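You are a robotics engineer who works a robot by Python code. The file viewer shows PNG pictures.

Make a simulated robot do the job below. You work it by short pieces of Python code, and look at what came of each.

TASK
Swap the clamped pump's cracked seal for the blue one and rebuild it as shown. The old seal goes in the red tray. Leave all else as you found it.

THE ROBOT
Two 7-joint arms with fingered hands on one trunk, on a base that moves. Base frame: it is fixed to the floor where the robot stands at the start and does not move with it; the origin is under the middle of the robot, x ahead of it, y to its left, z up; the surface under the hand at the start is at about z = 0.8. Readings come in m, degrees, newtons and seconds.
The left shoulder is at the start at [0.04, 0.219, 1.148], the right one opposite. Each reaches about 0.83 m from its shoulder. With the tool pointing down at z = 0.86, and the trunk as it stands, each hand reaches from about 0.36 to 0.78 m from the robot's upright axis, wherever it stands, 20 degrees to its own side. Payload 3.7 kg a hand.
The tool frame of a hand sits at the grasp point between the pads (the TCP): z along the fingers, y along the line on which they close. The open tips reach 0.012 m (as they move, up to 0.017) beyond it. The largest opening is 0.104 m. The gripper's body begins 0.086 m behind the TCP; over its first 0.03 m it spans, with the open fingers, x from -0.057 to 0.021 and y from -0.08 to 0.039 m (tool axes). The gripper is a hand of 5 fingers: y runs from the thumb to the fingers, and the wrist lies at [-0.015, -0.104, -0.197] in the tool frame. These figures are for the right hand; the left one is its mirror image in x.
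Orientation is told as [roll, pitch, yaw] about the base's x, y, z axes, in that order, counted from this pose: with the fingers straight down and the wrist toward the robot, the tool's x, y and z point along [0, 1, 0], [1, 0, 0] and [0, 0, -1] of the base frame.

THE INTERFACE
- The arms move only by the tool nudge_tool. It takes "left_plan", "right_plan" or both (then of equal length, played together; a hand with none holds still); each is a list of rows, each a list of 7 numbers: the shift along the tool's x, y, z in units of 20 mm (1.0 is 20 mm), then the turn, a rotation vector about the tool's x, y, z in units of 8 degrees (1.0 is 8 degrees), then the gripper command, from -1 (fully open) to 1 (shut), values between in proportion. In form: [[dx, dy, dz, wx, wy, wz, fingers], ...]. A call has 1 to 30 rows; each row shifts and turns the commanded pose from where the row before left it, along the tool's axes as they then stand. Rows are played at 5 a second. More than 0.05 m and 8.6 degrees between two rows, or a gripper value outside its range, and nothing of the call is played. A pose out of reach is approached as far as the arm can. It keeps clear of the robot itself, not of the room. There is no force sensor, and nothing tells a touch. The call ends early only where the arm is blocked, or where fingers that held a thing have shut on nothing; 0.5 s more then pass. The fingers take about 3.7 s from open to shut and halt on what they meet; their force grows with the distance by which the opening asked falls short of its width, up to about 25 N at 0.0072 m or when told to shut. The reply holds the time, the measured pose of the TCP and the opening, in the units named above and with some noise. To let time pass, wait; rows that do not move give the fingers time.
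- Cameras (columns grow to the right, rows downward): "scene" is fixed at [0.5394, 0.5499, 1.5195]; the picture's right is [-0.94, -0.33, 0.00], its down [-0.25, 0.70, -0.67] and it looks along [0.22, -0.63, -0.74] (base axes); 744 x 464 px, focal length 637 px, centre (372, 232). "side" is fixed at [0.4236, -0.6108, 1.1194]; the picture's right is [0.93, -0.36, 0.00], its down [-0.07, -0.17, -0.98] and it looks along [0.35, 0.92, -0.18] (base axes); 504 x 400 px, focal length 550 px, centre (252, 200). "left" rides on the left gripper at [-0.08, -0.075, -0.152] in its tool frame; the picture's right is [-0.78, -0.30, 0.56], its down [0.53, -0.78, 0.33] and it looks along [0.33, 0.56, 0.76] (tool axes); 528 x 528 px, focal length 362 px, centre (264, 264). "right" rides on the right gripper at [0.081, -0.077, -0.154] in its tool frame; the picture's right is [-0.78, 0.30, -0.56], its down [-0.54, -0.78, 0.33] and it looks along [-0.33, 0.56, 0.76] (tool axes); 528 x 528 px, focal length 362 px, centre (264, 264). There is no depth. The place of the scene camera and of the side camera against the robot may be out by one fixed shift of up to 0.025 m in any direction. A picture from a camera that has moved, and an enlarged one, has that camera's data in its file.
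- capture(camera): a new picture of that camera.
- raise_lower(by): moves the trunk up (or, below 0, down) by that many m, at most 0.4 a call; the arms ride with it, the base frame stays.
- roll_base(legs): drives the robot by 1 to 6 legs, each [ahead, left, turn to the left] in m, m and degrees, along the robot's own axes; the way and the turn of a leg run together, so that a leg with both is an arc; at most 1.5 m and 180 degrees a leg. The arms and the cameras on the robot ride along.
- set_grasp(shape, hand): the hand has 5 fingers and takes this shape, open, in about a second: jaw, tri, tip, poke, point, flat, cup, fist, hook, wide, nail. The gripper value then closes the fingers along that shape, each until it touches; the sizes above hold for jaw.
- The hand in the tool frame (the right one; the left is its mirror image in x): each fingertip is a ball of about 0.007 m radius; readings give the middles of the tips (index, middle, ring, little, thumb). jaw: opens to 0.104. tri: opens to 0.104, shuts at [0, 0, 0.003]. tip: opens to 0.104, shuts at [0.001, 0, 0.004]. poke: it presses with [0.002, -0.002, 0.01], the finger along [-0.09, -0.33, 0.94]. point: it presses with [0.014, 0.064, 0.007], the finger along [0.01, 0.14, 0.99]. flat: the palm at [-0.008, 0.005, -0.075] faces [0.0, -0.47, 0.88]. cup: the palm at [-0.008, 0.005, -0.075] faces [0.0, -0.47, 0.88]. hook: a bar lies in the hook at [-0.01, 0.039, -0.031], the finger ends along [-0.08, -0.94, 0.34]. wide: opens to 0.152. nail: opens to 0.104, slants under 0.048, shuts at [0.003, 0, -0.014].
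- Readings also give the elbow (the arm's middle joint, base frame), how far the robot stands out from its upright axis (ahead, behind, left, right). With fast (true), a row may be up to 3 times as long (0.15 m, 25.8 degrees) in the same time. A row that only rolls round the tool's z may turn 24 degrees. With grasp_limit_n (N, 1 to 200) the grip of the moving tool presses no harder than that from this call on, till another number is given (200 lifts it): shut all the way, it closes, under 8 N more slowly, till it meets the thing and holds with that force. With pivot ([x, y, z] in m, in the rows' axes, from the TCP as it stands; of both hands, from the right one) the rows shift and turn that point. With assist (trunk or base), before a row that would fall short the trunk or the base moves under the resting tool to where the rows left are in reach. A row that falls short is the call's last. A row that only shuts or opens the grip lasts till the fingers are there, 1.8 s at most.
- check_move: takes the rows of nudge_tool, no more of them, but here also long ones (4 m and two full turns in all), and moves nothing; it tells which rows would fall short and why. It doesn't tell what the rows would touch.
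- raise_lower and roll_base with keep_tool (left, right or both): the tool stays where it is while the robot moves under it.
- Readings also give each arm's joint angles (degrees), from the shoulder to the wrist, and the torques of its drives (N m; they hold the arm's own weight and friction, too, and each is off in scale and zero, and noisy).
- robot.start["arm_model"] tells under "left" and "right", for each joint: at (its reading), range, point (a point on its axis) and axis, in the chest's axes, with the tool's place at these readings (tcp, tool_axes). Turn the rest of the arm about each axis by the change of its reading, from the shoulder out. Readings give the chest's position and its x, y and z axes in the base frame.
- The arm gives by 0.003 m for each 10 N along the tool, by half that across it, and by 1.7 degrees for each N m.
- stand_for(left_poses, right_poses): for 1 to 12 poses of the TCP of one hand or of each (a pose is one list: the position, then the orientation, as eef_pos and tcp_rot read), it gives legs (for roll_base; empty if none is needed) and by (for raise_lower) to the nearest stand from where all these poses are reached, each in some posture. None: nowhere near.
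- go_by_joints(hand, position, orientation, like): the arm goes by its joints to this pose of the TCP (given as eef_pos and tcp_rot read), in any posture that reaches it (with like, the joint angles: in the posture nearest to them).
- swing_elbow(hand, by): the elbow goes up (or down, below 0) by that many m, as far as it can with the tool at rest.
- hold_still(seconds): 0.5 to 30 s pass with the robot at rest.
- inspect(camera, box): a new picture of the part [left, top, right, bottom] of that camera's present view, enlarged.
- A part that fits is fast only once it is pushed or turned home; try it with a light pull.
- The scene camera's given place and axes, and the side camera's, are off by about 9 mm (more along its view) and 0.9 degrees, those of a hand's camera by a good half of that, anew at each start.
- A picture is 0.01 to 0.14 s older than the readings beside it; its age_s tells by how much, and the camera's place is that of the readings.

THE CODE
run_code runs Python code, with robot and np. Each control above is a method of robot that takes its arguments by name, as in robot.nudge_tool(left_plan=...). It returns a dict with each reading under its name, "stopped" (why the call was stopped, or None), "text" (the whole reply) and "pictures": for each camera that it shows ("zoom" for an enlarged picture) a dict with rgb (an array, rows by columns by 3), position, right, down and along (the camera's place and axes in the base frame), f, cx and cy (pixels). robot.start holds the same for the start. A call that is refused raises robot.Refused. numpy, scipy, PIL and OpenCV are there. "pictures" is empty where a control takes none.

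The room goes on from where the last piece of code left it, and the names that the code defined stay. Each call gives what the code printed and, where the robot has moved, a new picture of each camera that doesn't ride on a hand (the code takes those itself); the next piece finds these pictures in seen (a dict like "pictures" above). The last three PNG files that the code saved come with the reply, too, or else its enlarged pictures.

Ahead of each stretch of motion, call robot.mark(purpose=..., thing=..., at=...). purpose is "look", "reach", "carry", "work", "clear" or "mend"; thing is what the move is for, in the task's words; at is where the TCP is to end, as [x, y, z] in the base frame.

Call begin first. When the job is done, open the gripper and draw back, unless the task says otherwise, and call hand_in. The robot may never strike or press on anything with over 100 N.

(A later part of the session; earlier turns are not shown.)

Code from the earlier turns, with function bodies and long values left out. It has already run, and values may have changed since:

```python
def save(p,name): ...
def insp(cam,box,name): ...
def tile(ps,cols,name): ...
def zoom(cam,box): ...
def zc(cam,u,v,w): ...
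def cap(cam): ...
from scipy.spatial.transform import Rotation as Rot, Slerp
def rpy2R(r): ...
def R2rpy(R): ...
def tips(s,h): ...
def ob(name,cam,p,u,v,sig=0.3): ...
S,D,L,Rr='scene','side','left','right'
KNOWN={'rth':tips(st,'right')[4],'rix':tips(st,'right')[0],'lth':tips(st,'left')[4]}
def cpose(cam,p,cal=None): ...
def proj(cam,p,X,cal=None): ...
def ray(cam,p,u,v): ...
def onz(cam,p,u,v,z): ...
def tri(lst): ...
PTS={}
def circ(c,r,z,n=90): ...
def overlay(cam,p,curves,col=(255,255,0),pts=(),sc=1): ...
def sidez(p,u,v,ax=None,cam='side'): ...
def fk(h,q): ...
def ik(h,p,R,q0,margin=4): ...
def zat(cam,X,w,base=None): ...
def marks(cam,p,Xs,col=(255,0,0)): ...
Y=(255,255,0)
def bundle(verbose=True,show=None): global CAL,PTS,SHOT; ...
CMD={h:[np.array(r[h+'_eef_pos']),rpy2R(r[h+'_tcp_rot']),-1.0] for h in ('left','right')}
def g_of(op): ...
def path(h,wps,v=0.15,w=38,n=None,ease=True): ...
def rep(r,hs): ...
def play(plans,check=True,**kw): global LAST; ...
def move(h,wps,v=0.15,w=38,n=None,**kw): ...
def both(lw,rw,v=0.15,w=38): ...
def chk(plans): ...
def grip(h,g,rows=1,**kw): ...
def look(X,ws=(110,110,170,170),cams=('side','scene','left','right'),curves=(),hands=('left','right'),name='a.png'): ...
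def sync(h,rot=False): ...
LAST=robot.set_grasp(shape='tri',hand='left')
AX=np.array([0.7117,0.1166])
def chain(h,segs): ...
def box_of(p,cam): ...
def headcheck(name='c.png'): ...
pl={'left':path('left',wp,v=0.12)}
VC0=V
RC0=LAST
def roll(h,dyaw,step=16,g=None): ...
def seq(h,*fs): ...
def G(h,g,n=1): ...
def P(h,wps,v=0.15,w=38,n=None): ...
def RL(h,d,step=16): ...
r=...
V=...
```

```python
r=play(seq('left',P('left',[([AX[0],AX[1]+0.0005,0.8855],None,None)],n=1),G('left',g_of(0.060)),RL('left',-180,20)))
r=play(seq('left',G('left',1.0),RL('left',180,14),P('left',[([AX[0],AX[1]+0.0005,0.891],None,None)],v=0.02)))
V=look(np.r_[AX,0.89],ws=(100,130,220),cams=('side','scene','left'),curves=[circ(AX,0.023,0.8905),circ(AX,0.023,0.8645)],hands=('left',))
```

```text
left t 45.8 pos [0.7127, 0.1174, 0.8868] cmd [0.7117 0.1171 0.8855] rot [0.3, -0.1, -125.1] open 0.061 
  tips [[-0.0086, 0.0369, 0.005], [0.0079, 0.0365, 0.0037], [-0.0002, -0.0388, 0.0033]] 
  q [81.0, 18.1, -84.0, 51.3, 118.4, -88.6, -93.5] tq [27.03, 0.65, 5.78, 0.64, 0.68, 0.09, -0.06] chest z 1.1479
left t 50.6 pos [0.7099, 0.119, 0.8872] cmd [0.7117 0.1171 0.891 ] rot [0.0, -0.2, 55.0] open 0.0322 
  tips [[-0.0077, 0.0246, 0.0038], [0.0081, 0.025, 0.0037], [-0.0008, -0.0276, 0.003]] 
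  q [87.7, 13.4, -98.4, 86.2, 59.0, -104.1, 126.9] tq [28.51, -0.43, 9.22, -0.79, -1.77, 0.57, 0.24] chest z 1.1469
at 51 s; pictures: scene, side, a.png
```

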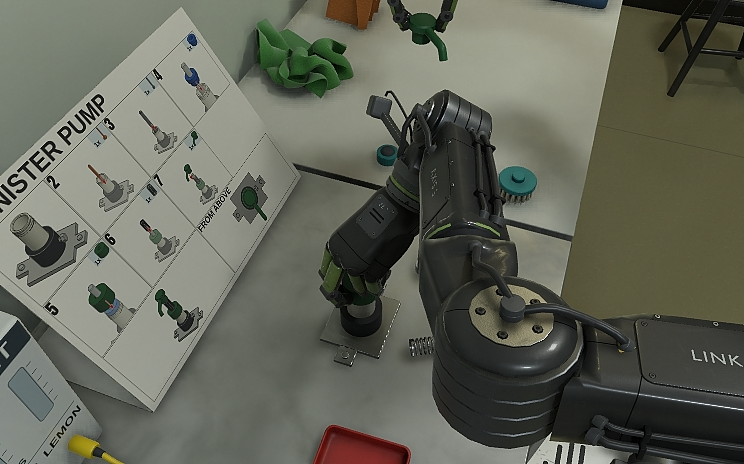

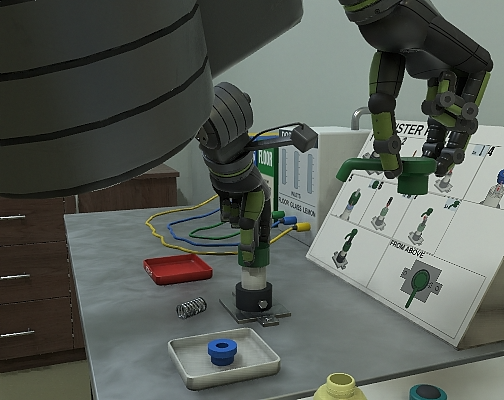

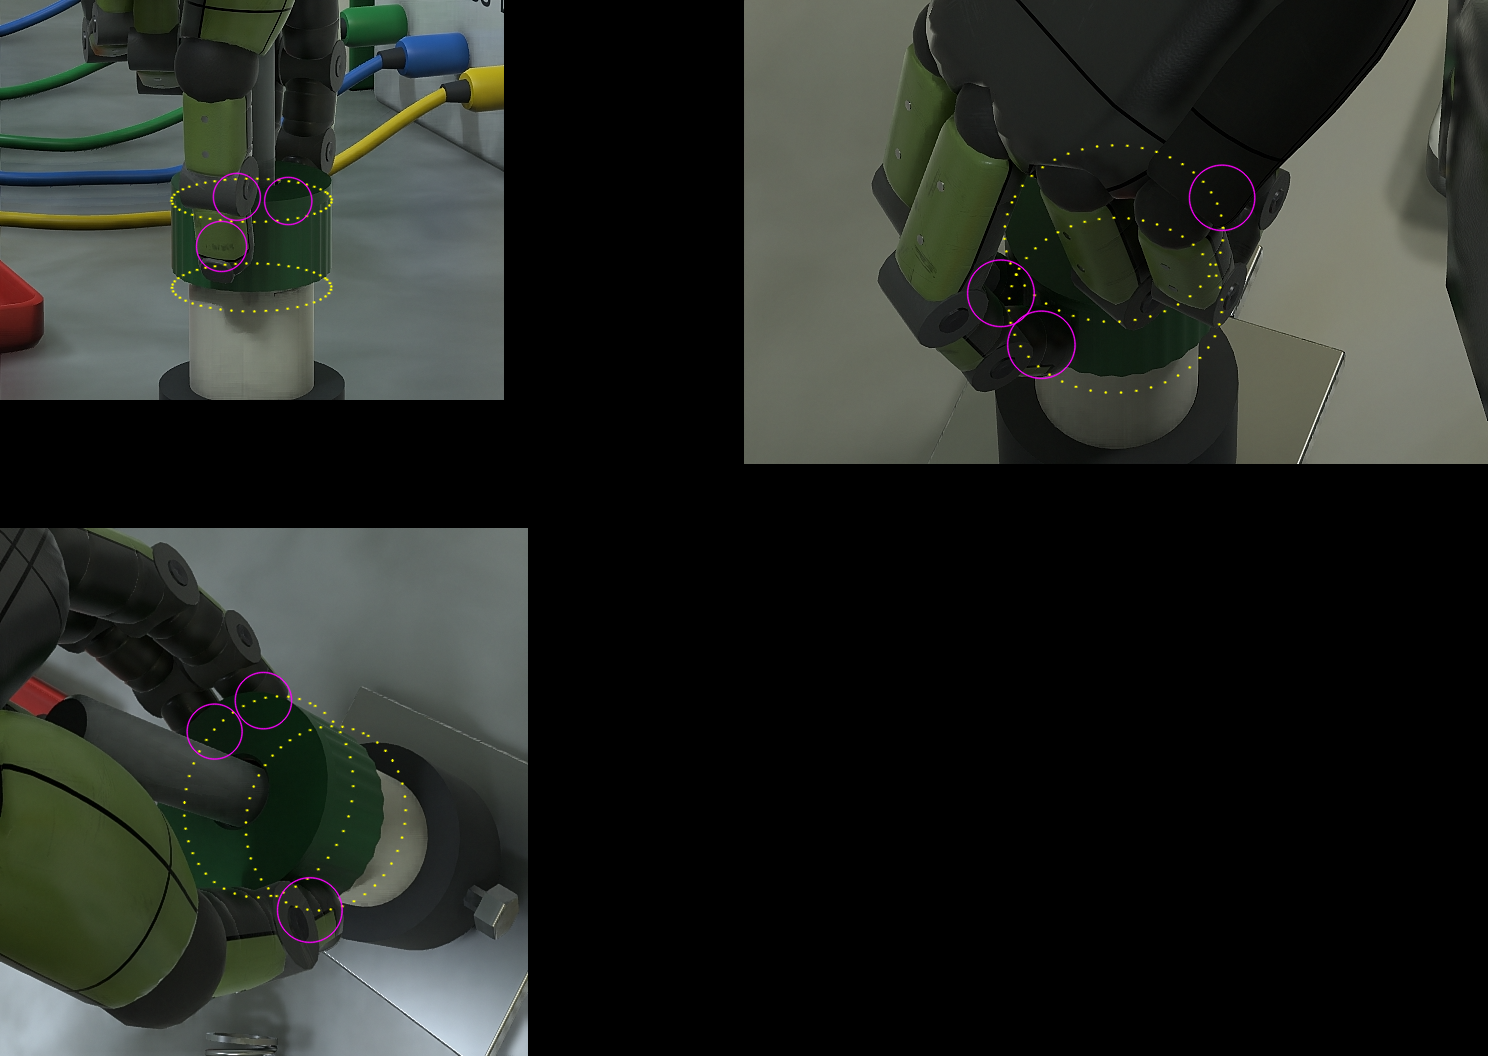

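```python
r=play(seq('left',P('left',[([AX[0],AX[1]+0.0003,0.887],None,None)],n=1),G('left',g_of(0.060)),RL('left',-180,20)))
r=play(seq('left',G('left',1.0),RL('left',180,14),P('left',[([AX[0],AX[1]+0.0003,0.893],None,None)],v=0.02)))
V=look(np.r_[AX,0.89],ws=(100,130,220),cams=('side','scene','left'),curves=[circ(AX,0.023,0.8905),circ(AX,0.023,0.8645)],hands=('left',))
headcheck()
```

```text
left t 54.5 pos [0.7115, 0.1155, 0.8874] cmd [0.7117 0.1169 0.887 ] rot [0.2, -0.2, -125.1] open 0.0605 
  tips [[-0.0082, 0.0368, 0.0031], [0.0078, 0.0384, 0.0042], [0.0002, -0.038, 0.0031]] 
  q [80.9, 17.9, -83.4, 51.0, 118.1, -89.0, -93.5] tq [27.29, 0.06, 5.72, 0.43, 0.66, 0.04, -0.04] chest z 1.1488
left t 59.5 pos [0.7107, 0.1185, 0.8882] cmd [0.7117 0.1169 0.893 ] rot [0.1, -0.2, 54.8] open 0.0329 
  tips [[-0.0081, 0.0247, 0.0043], [0.0091, 0.0238, 0.0045], [0.002, -0.0284, 0.0026]] 
  q [88.2, 13.3, -98.6, 86.1, 59.4, -104.0, 126.6] tq [30.26, 0.29, 9.2, -0.45, -2.0, 0.5, 0.29] chest z 1.1472
at 59 s; pictures: scene, side, a.png, c.png
```

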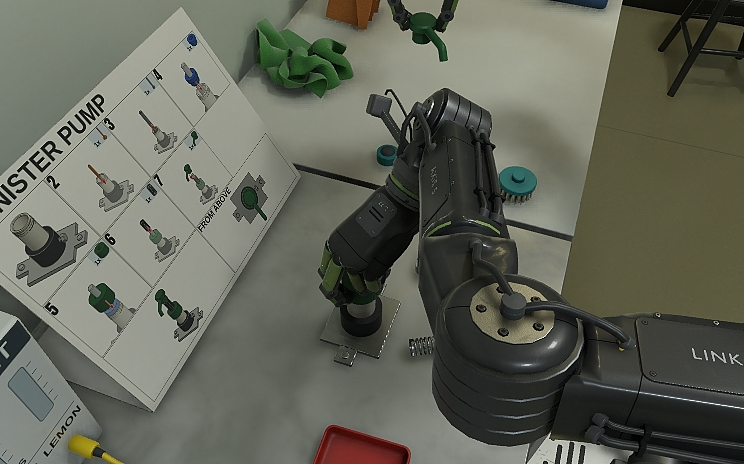

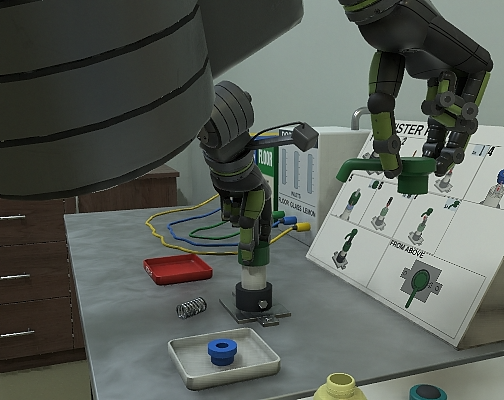

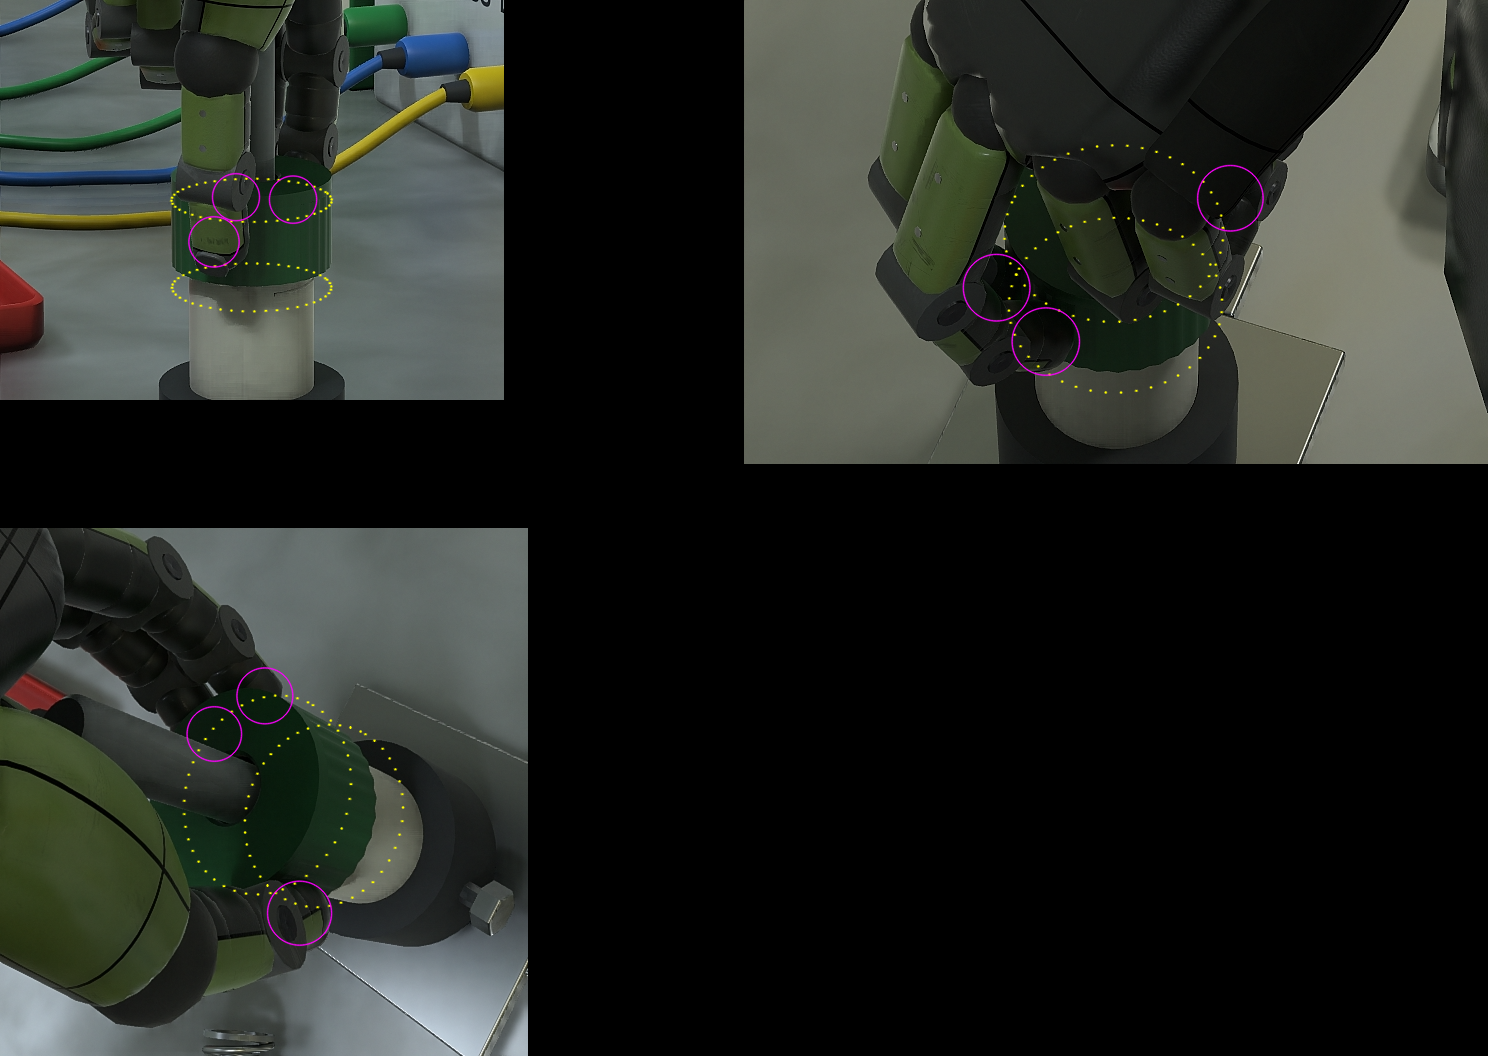

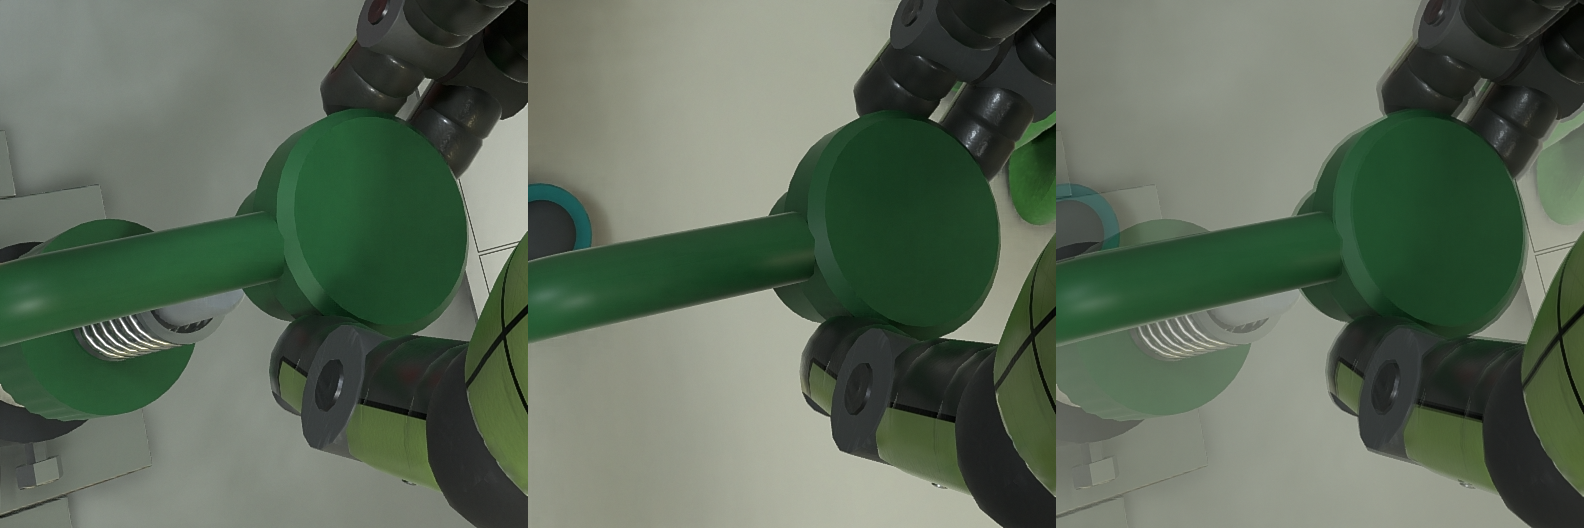

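```python
r=play(seq('left',P('left',[([AX[0],AX[1]+0.0003,0.8882],None,None)],n=1),G('left',g_of(0.060)),RL('left',-180,20)))
r=play(seq('left',G('left',1.0),RL('left',180,14),P('left',[([AX[0],AX[1]+0.0003,0.8935],None,None)],v=0.02)))
V=look(np.r_[AX,0.89],ws=(100,130,220),cams=('side','scene','left'),curves=[circ(AX,0.023,0.8905),circ(AX,0.023,0.8645)],hands=('left',))
```

```text
left t 63.2 pos [0.7126, 0.1173, 0.8892] cmd [0.7117 0.1169 0.8882] rot [0.0, 0.0, -125.1] open 0.0613 
  tips [[-0.0096, 0.037, 0.004], [0.0093, 0.0376, 0.0046], [0.0001, -0.0379, 0.003]] 
  q [80.3, 17.9, -81.8, 51.4, 116.5, -89.7, -92.7] tq [27.03, 0.66, 5.76, 0.75, 0.68, 0.12, -0.1] chest z 1.15
left t 68.3 pos [0.711, 0.1181, 0.892] cmd [0.7117 0.1169 0.8935] rot [0.2, -0.3, 55.2] open 0.0325 
  tips [[-0.0096, 0.0254, 0.0043], [0.0095, 0.0231, 0.003], [-0.0015, -0.0281, 0.0034]] 
  q [88.3, 13.1, -98.8, 85.8, 59.6, -104.1, 127.0] tq [25.91, 0.05, 8.04, -0.2, -1.18, 0.61, 0.09] chest z 1.1501
at 68 s; pictures: scene, side, a.png
```

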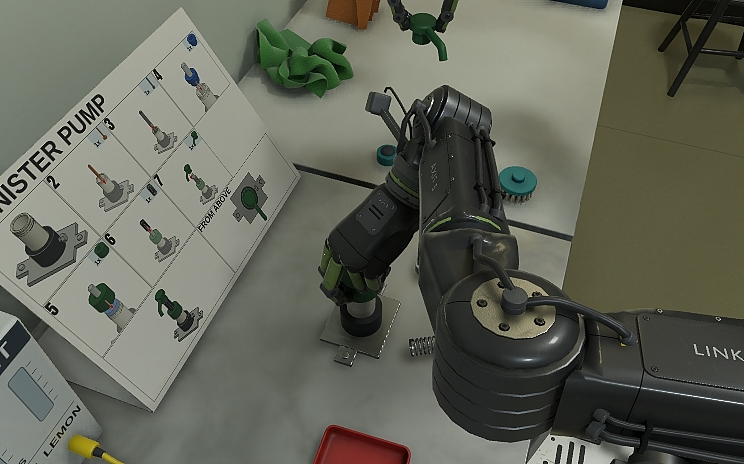

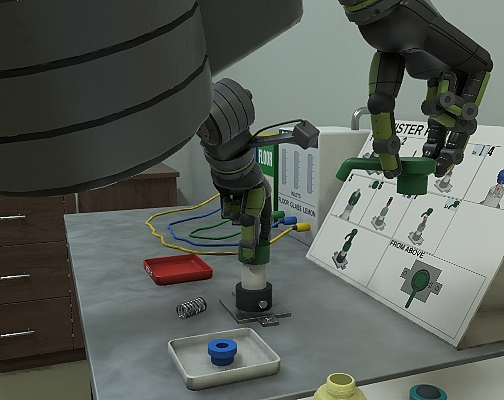

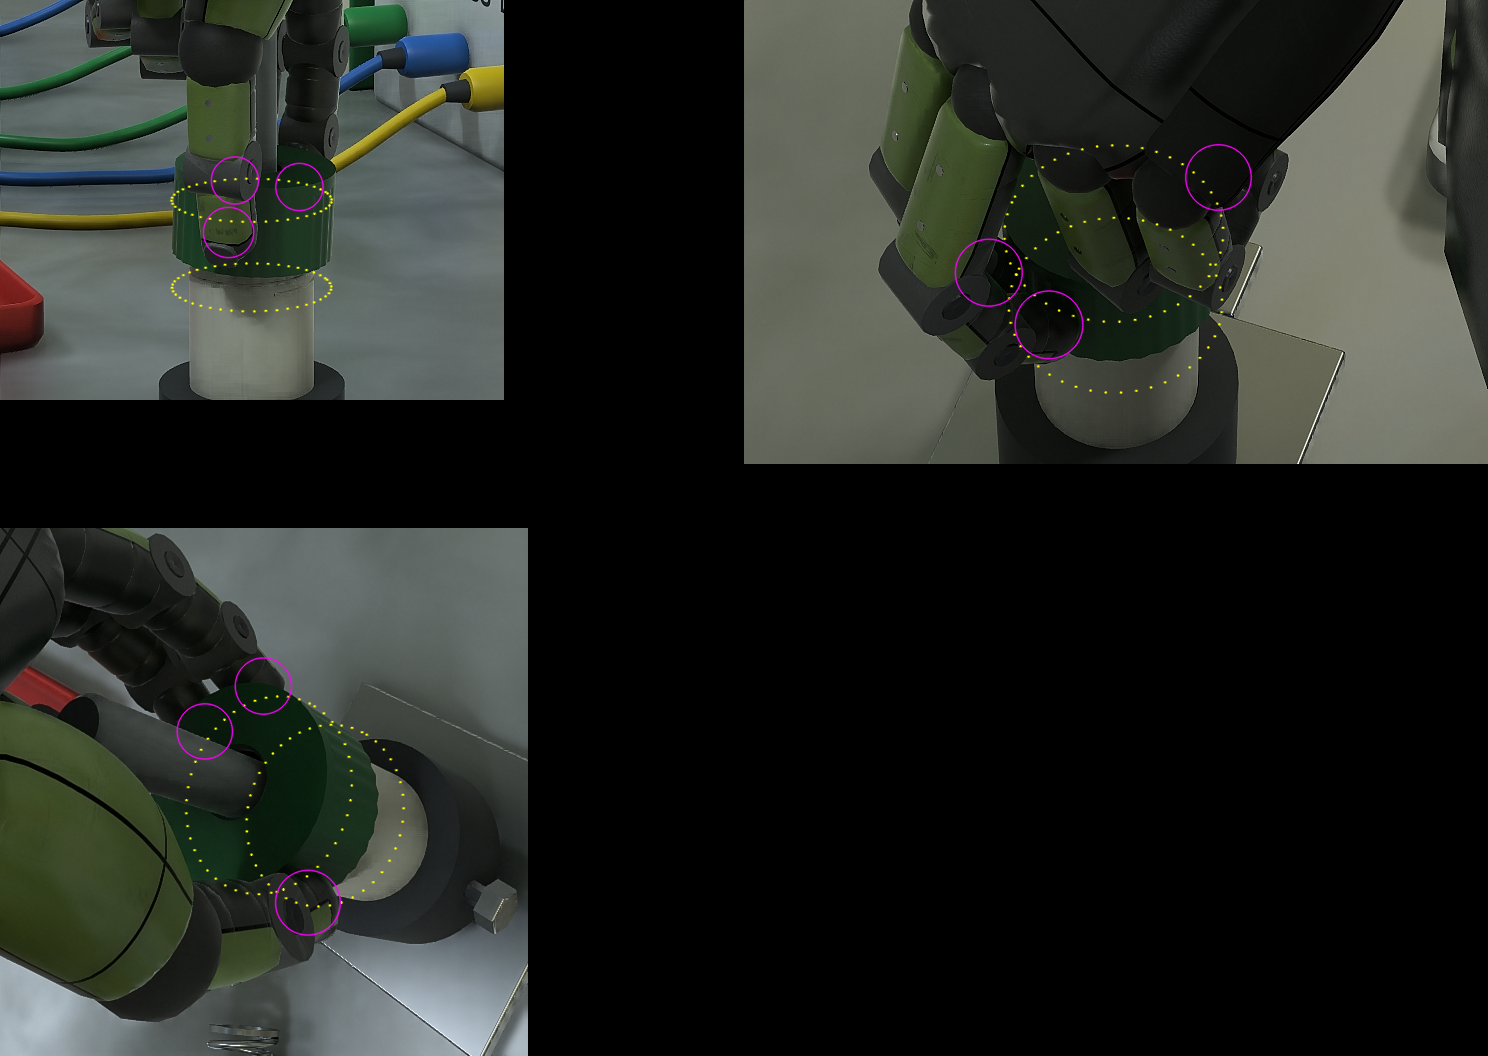

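```python
COL_AT=np.array([0.585,0.205])
robot.mark(purpose='carry',thing='collar',at=[0.585,0.205,0.817])
r=play(seq('left',P('left',[([AX[0]-0.0005,AX[1]+0.0005,0.915],None,None),([AX[0]-0.0003,AX[1]+0.0003,0.982],15,None)],v=0.06)))
V=look(np.r_[AX,0.93],ws=(170,170,260),cams=('side','scene','left'),hands=('left',))
```

```text
left t 70.6 pos [0.7133, 0.1145, 0.9839] cmd [0.7114 0.1169 0.982 ] rot [-0.1, -0.3, 15.3] open 0.0322 
  tips [[-0.0096, 0.0254, 0.0043], [0.0086, 0.0237, 0.0039], [0.0011, -0.0284, 0.003]] 
  q [101.1, 26.1, -97.2, 102.0, 61.8, -86.6, 92.9] tq [22.07, 0.11, 6.97, -1.0, -0.58, -0.09, -0.16] chest z 1.1458
at 71 s; pictures: scene, side, a.png
```

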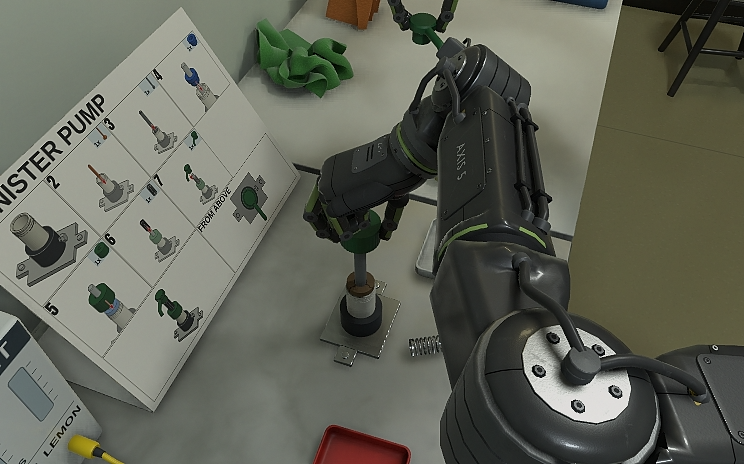

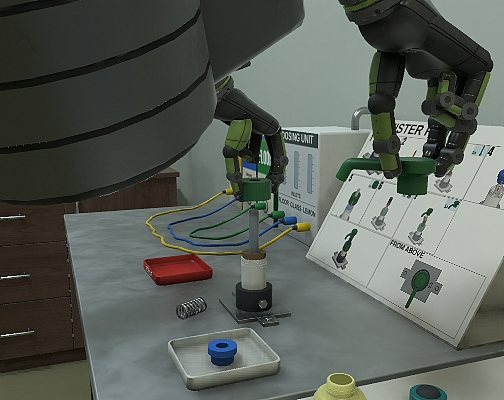

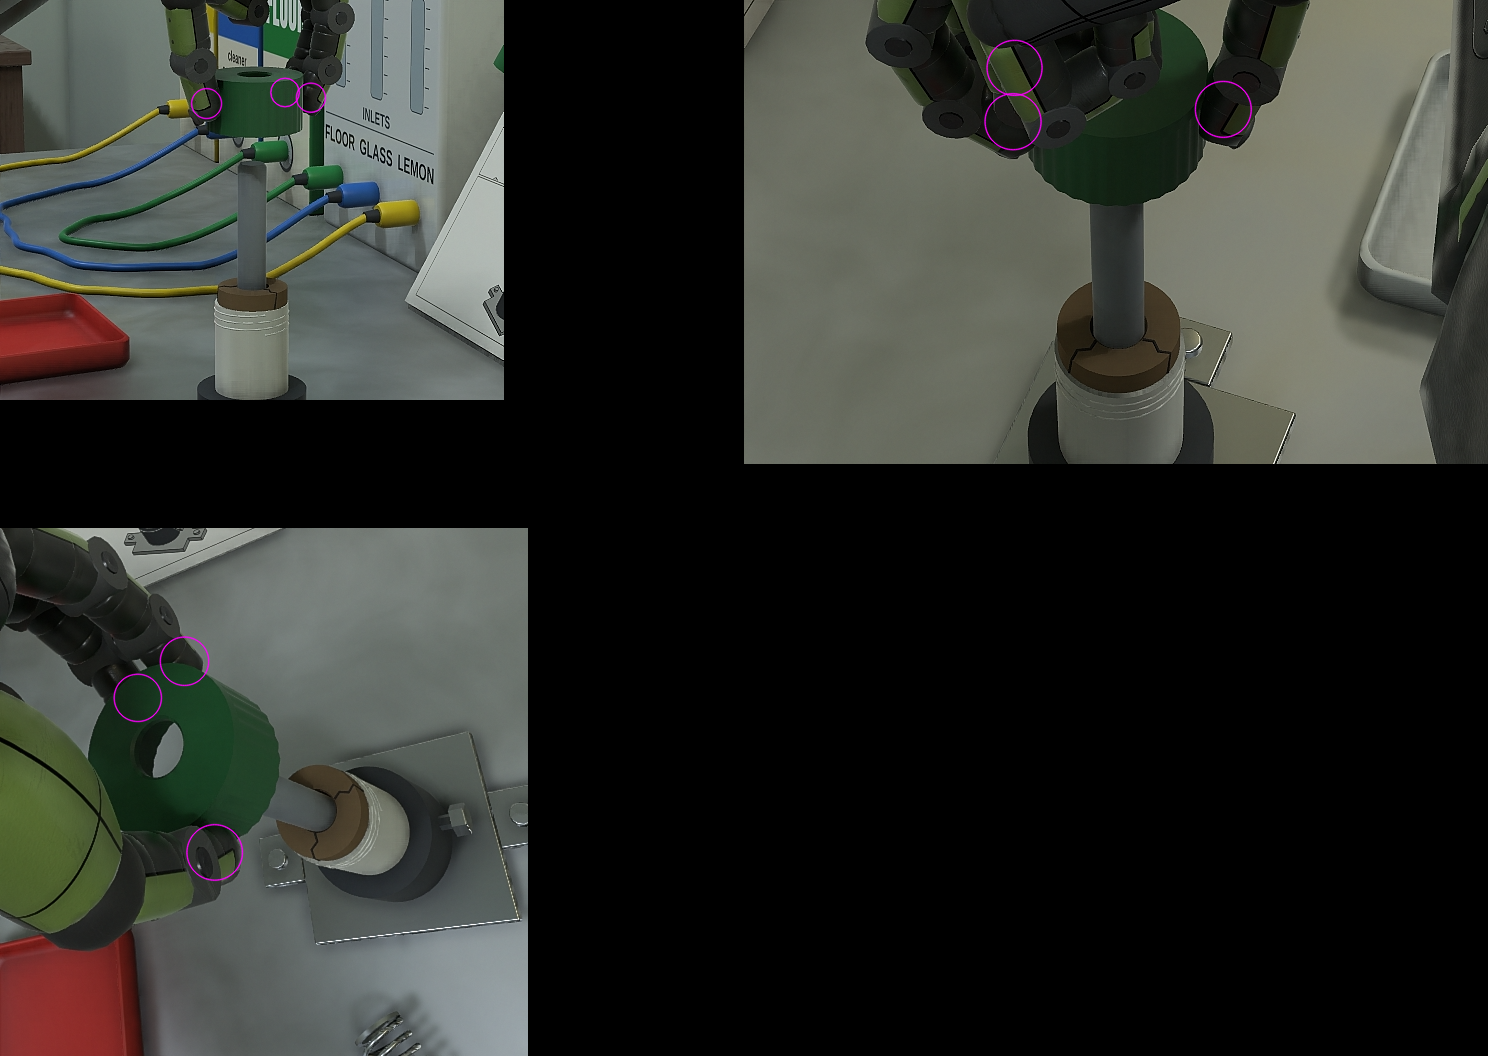

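```python
VC2=V
b1=zat('side',np.r_[AX,0.965],84);b2=zat('side',np.r_[AX,0.88],84)
b3=zat('left',np.r_[AX,0.81],150);b4=zat('left',np.r_[AX,0.985],140)
tile([b1,b2,marks('left',b3,PTS.values(),Y),b4],2,'a.png')
for n in ['Sc_p','Sc_m','P_mp','P_mm','P_pm','E_mp']: print(n,proj('left',b3,PTS[n]).round(1))
```

```text
Sc_p [ 70.3 300.1]
Sc_m [495.2 219.6]
P_mp [140.  448.1]
P_mm [491.7 403.2]
P_pm [403.2  78. ]
E_mp [ 52.2 349.1]
at 71 s; pictures: a.png
```

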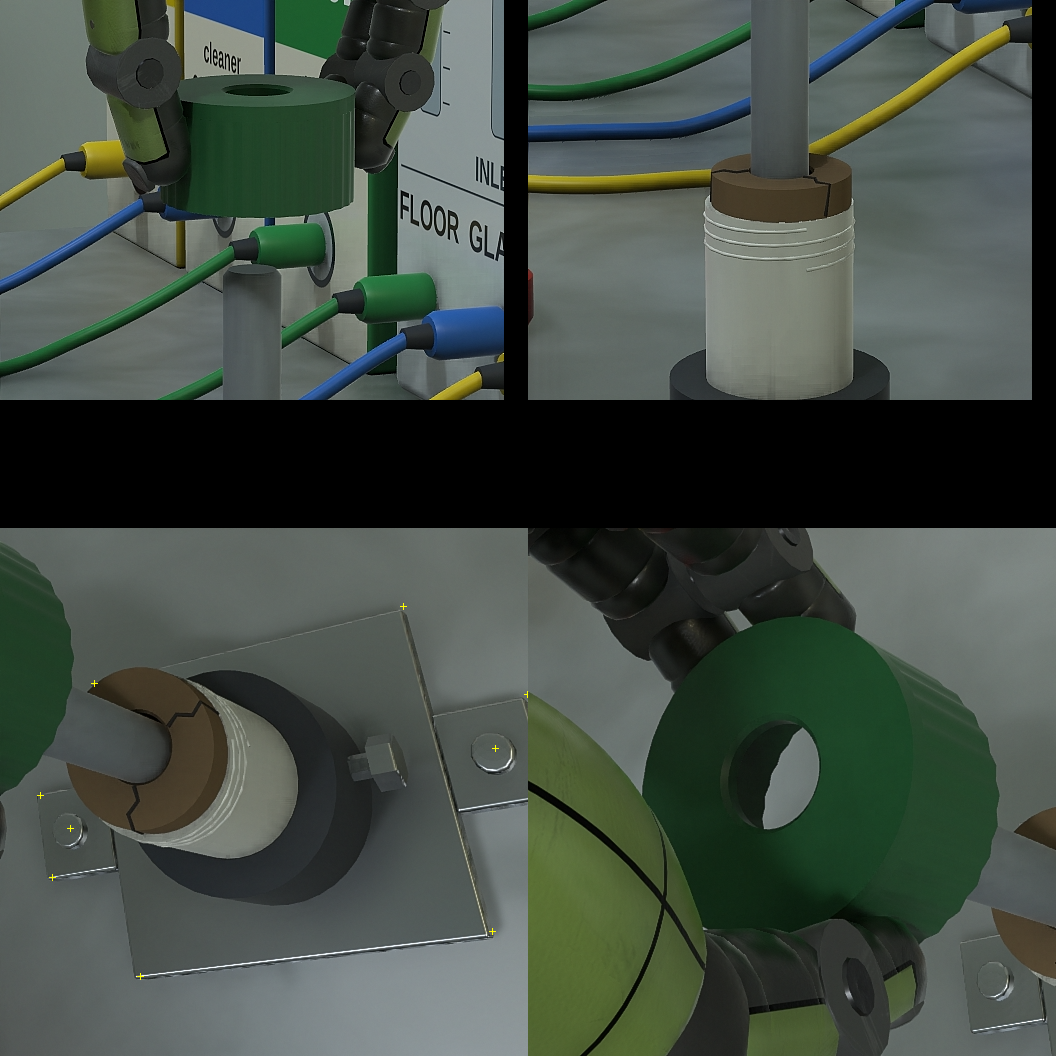

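```python
for n,u,v in [('Sc_p',68,302),('Sc_m',491,223),('P_mp',137,449),('P_mm',487,407),('P_pm',401,82),('E_mp',50,350)]: ob(n,L,b3,u,v)
ob('col1',L,b4,242,247);ob('col1',D,b1,258,90)
KNOWN['col0']=np.r_[AX,0.8905]; ob('col0',L,VC0['left'],277,273,0.6)
T=tips(RC0,'left'); KNOWN['lix0']=T[0];KNOWN['lmd0']=T[1]
ob('lix0',L,VC0['left'],290,137,1.0);ob('lmd0',L,VC0['left'],240,173,1.0)
ob('P_mm',L,VC0['left'],405,159,0.4)
bundle(show=['head','seal','rod0','col0','col1','P_mm'])
for nm,p,u,v in [('colTR',b1,355,93),('colBR',b1,353,201),('colBL',b1,161,196),('sealTL',b2,183,172),('sealTR',b2,324,171),('sealBR',b2,324,204),('rodL',b1,223,275),('rodR',b1,281,275),('rodT',b1,252,269)]: print(nm,sidez(p,u,v))
```

```text
cost 21.103675266234767 n 132
scene [-0.002  -0.0005  0.0152] [-1.1055 -0.1896 -0.2156]
side [0.007  0.0117 0.0153] [ 0.011  -0.0113  0.0624]
left [ 0.0007  0.0012 -0.0166] [ 0.3442 -0.1425  0.3249]
right [ 0.0002 -0.0006 -0.0002] [-0.025   0.068   0.2261]
P_mm [0.6718 0.0715 0.8046] [0.0005 0.0006 0.0011]
col0 [0.7117 0.1162 0.8908] [0.0005 0.0007 0.0009]
col1 [0.7122 0.1134 0.9918] [0.0007 0.0009 0.0011]
head [0.7107 0.1149 0.9623] [0.0006 0.0006 0.001 ]
rod0 [0.7109 0.1154 0.9484] [0.0006 0.0007 0.001 ]
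seal [ 0.6156 -0.0307  0.8228] [0.0005 0.0007 0.001 ]
colTR [0.0247 0.9907]
colBR [0.0243 0.9646]
colBL [-0.0214  0.9659]
sealTL [-0.0165  0.8864]
sealTR [0.0177 0.8866]
sealBR [0.0177 0.8783]
rodL [-0.0067  0.9467]
rodR [0.0072 0.9466]
rodT [0.0003 0.9481]
at 71 s; pictures: none, as the robot has not moved
```

```python
AX=np.array([0.7112,0.1158])
pl=seq('left',P('left',[([0.655,0.152,0.975],0,None),([0.595,0.198,0.89],-17,None),([0.585,0.205,0.828],-20,None)],v=0.13),P('left',[([0.585,0.205,0.8168],None,None)],v=0.035))
r=play(pl)
V=look(np.r_[COL_AT,0.82],ws=(90,110,200),cams=('side','scene','left'),curves=[circ(COL_AT,0.023,0.7996)],hands=('left',))
```

```text
left t 73.7 pos [0.5844, 0.2037, 0.8176] cmd [0.585  0.205  0.8168] rot [-0.2, 0.1, -19.6] open 0.0321 
  tips [[-0.008, 0.0245, 0.0034], [0.009, 0.0225, 0.0042], [-0.002, -0.0274, 0.0037]] 
  q [80.8, 57.9, -109.7, 128.9, 31.0, -55.5, 72.8] tq [15.6, 0.8, 6.62, 1.06, -0.6, 0.39, -0.07] chest z 1.1485
at 74 s; pictures: scene, side, a.png
```

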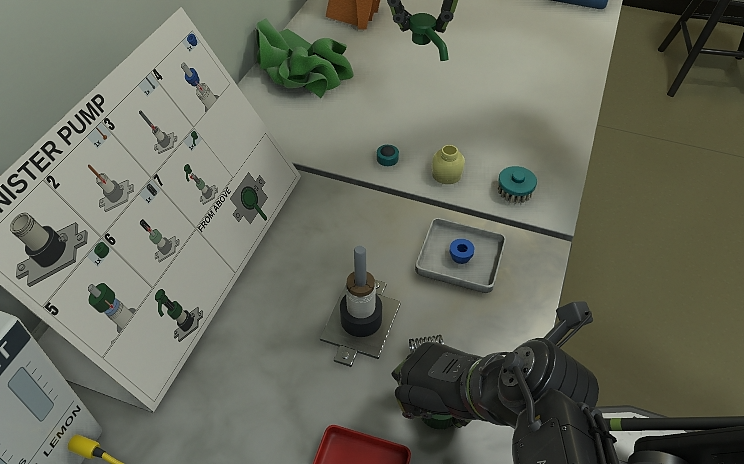

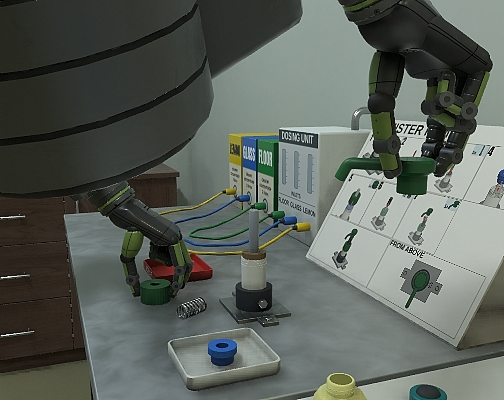

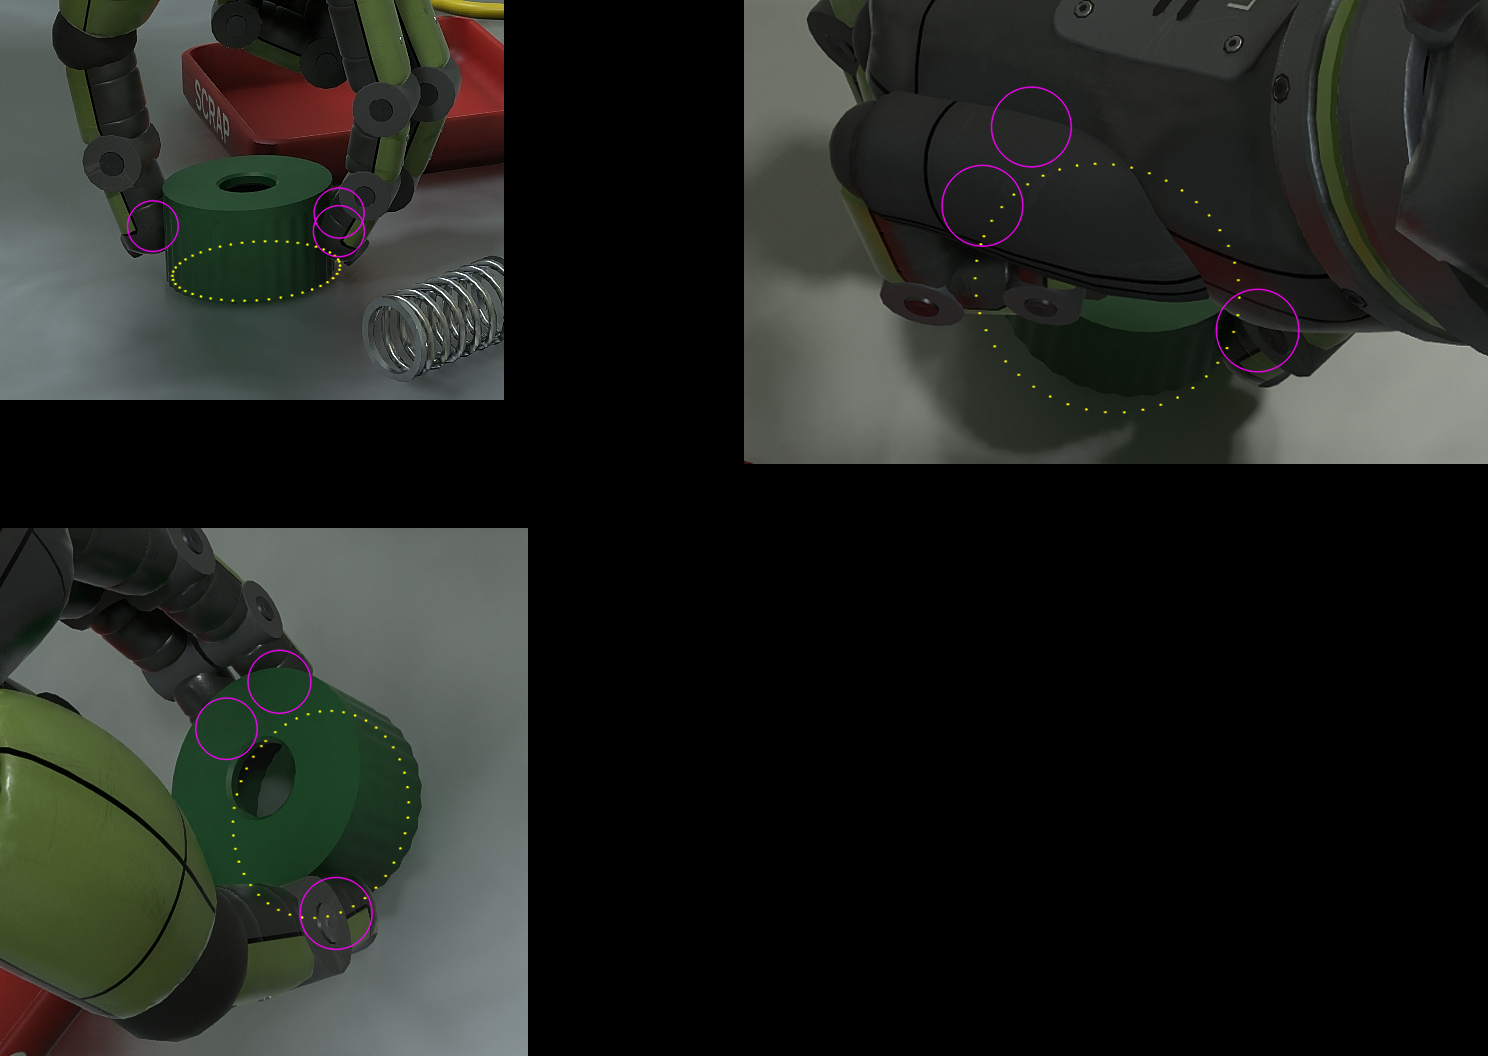

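```python
robot.mark(purpose='clear',thing='collar',at=[0.59,0.2,0.86])
r=grip('left',g_of(0.058))
robot.mark(purpose='reach',thing='cracked seal',at=[float(AX[0]),float(AX[1]),0.887])
r=play(seq('left',P('left',[([0.587,0.204,0.86],None,None),([0.65,0.155,0.965],None,None),([0.705,0.119,0.975],None,g_of(0.054)),([AX[0]+0.0005,AX[1]+0.0003,0.94],None,None),([AX[0]+0.0005,AX[1]+0.0003,0.8865],None,g_of(0.048))],v=0.14)))
V=look(np.r_[AX,0.89],ws=(90,130,200),cams=('side','scene','left'),curves=[circ(AX,0.017,0.8865)],hands=('left',))
```

```text
left t 75.2 pos [0.5845, 0.2036, 0.818] cmd [0.585  0.205  0.8168] rot [-0.1, 0.1, -19.6] open 0.0576 
  tips [[-0.0088, 0.0358, 0.0041], [0.0092, 0.0357, 0.0037], [0.0012, -0.0379, 0.0034]] 
  q [80.9, 57.9, -109.7, 128.9, 31.1, -55.5, 72.8] tq [15.44, 1.54, 6.46, 1.1, -0.53, 0.33, -0.11] chest z 1.1485
left t 78.3 pos [0.7113, 0.1156, 0.8878] cmd [0.7117 0.1161 0.8865] rot [0.3, 0.0, -19.6] open 0.0476 
  tips [[-0.009, 0.0314, 0.0034], [0.0089, 0.0305, 0.0037], [0.0003, -0.0316, 0.0031]] 
  q [90.6, 35.0, -102.5, 103.2, 54.5, -56.5, 62.0] tq [22.43, 0.51, 7.66, 0.09, -0.51, 0.45, -0.08] chest z 1.1477
at 78 s; pictures: scene, side, a.png
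```

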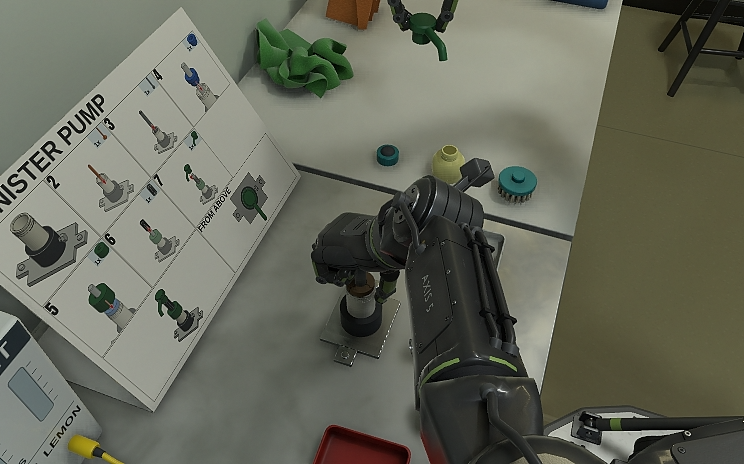

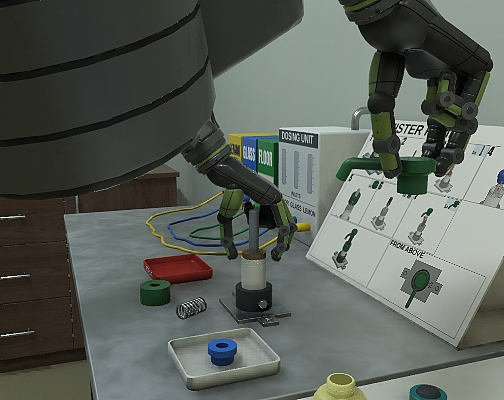

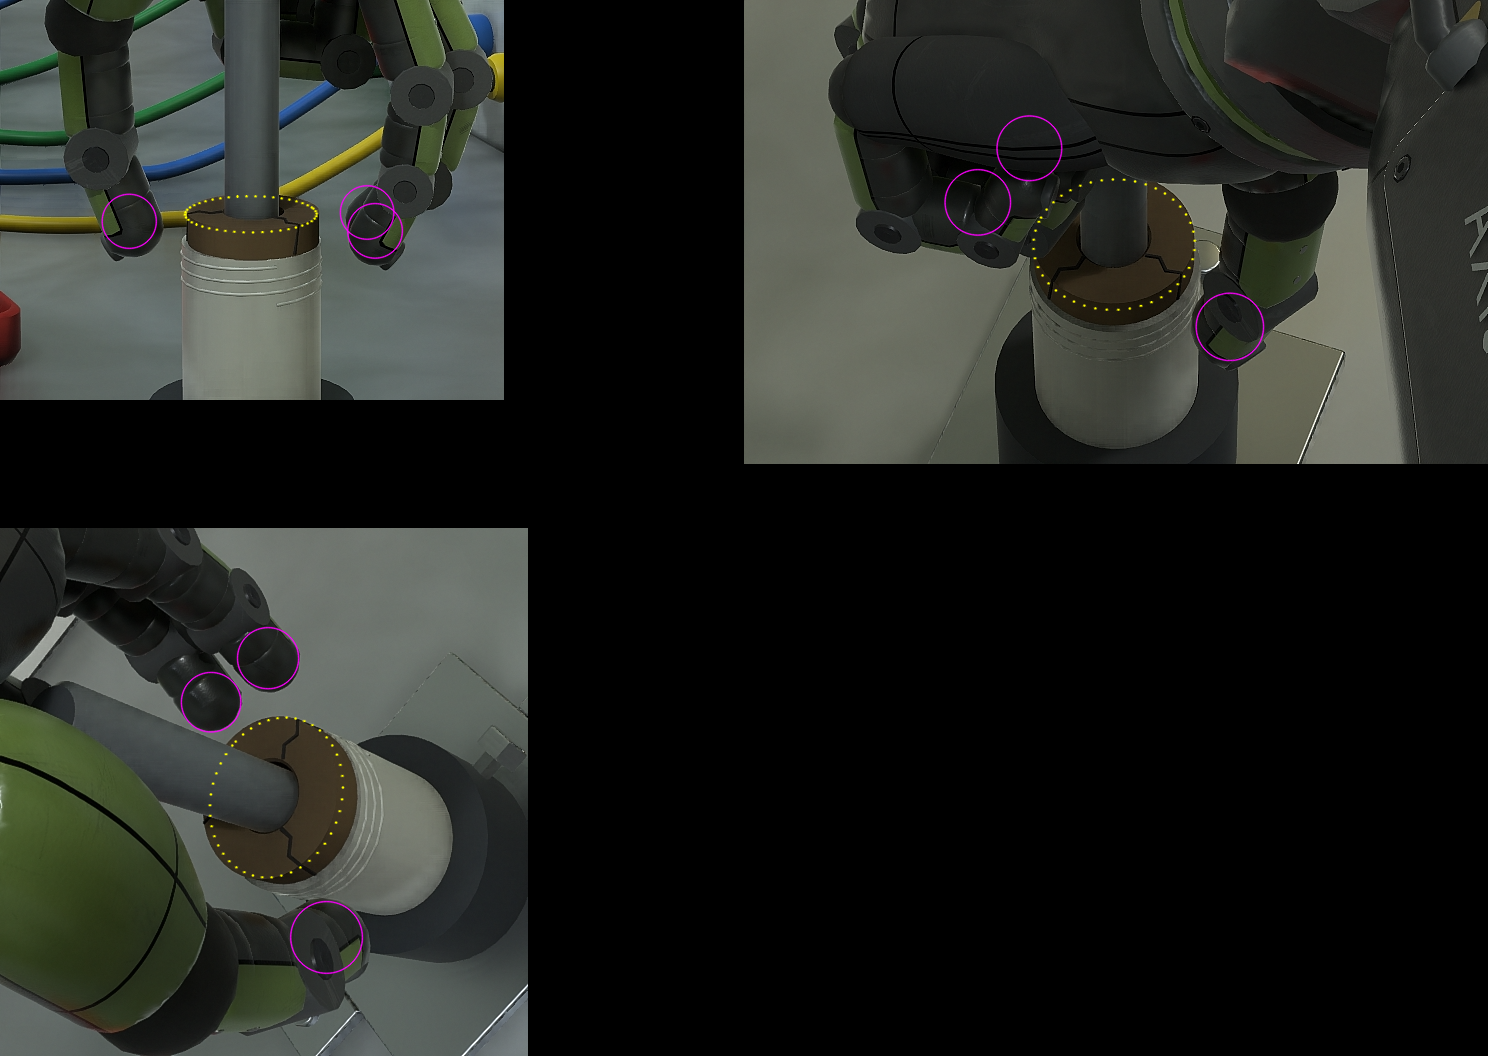

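```python
OLDSEAL=dict(V=V,r=LAST,b2=b2)
robot.mark(purpose='work',thing='cracked seal',at=[float(AX[0]),float(AX[1]),0.91])
r=play(seq('left',P('left',[([AX[0]+0.001,AX[1]+0.0003,0.8858],None,g_of(0.042))],n=1),G('left',1.0),P('left',[([AX[0]+0.001,AX[1]+0.0003,0.908],None,None)],v=0.025)),grasp_limit_n=20)
V=look(np.r_[AX,0.91],ws=(130,130,200),cams=('side','scene','left'),hands=('left',))
```

```text
left t 81.2 pos [0.7115, 0.1144, 0.9077] cmd [0.7122 0.1161 0.908 ] rot [0.3, 0.0, -19.6] open 0.0261 
  tips [[-0.0086, 0.0164, 0.004], [0.0088, 0.0177, 0.0043], [0.0005, -0.0227, 0.0023]] 
  q [92.6, 35.3, -101.0, 103.7, 57.4, -58.2, 60.5] tq [22.74, 0.7, 7.89, -0.27, -0.42, 0.42, -0.12] chest z 1.1477
at 81 s; pictures: scene, side, a.png
```

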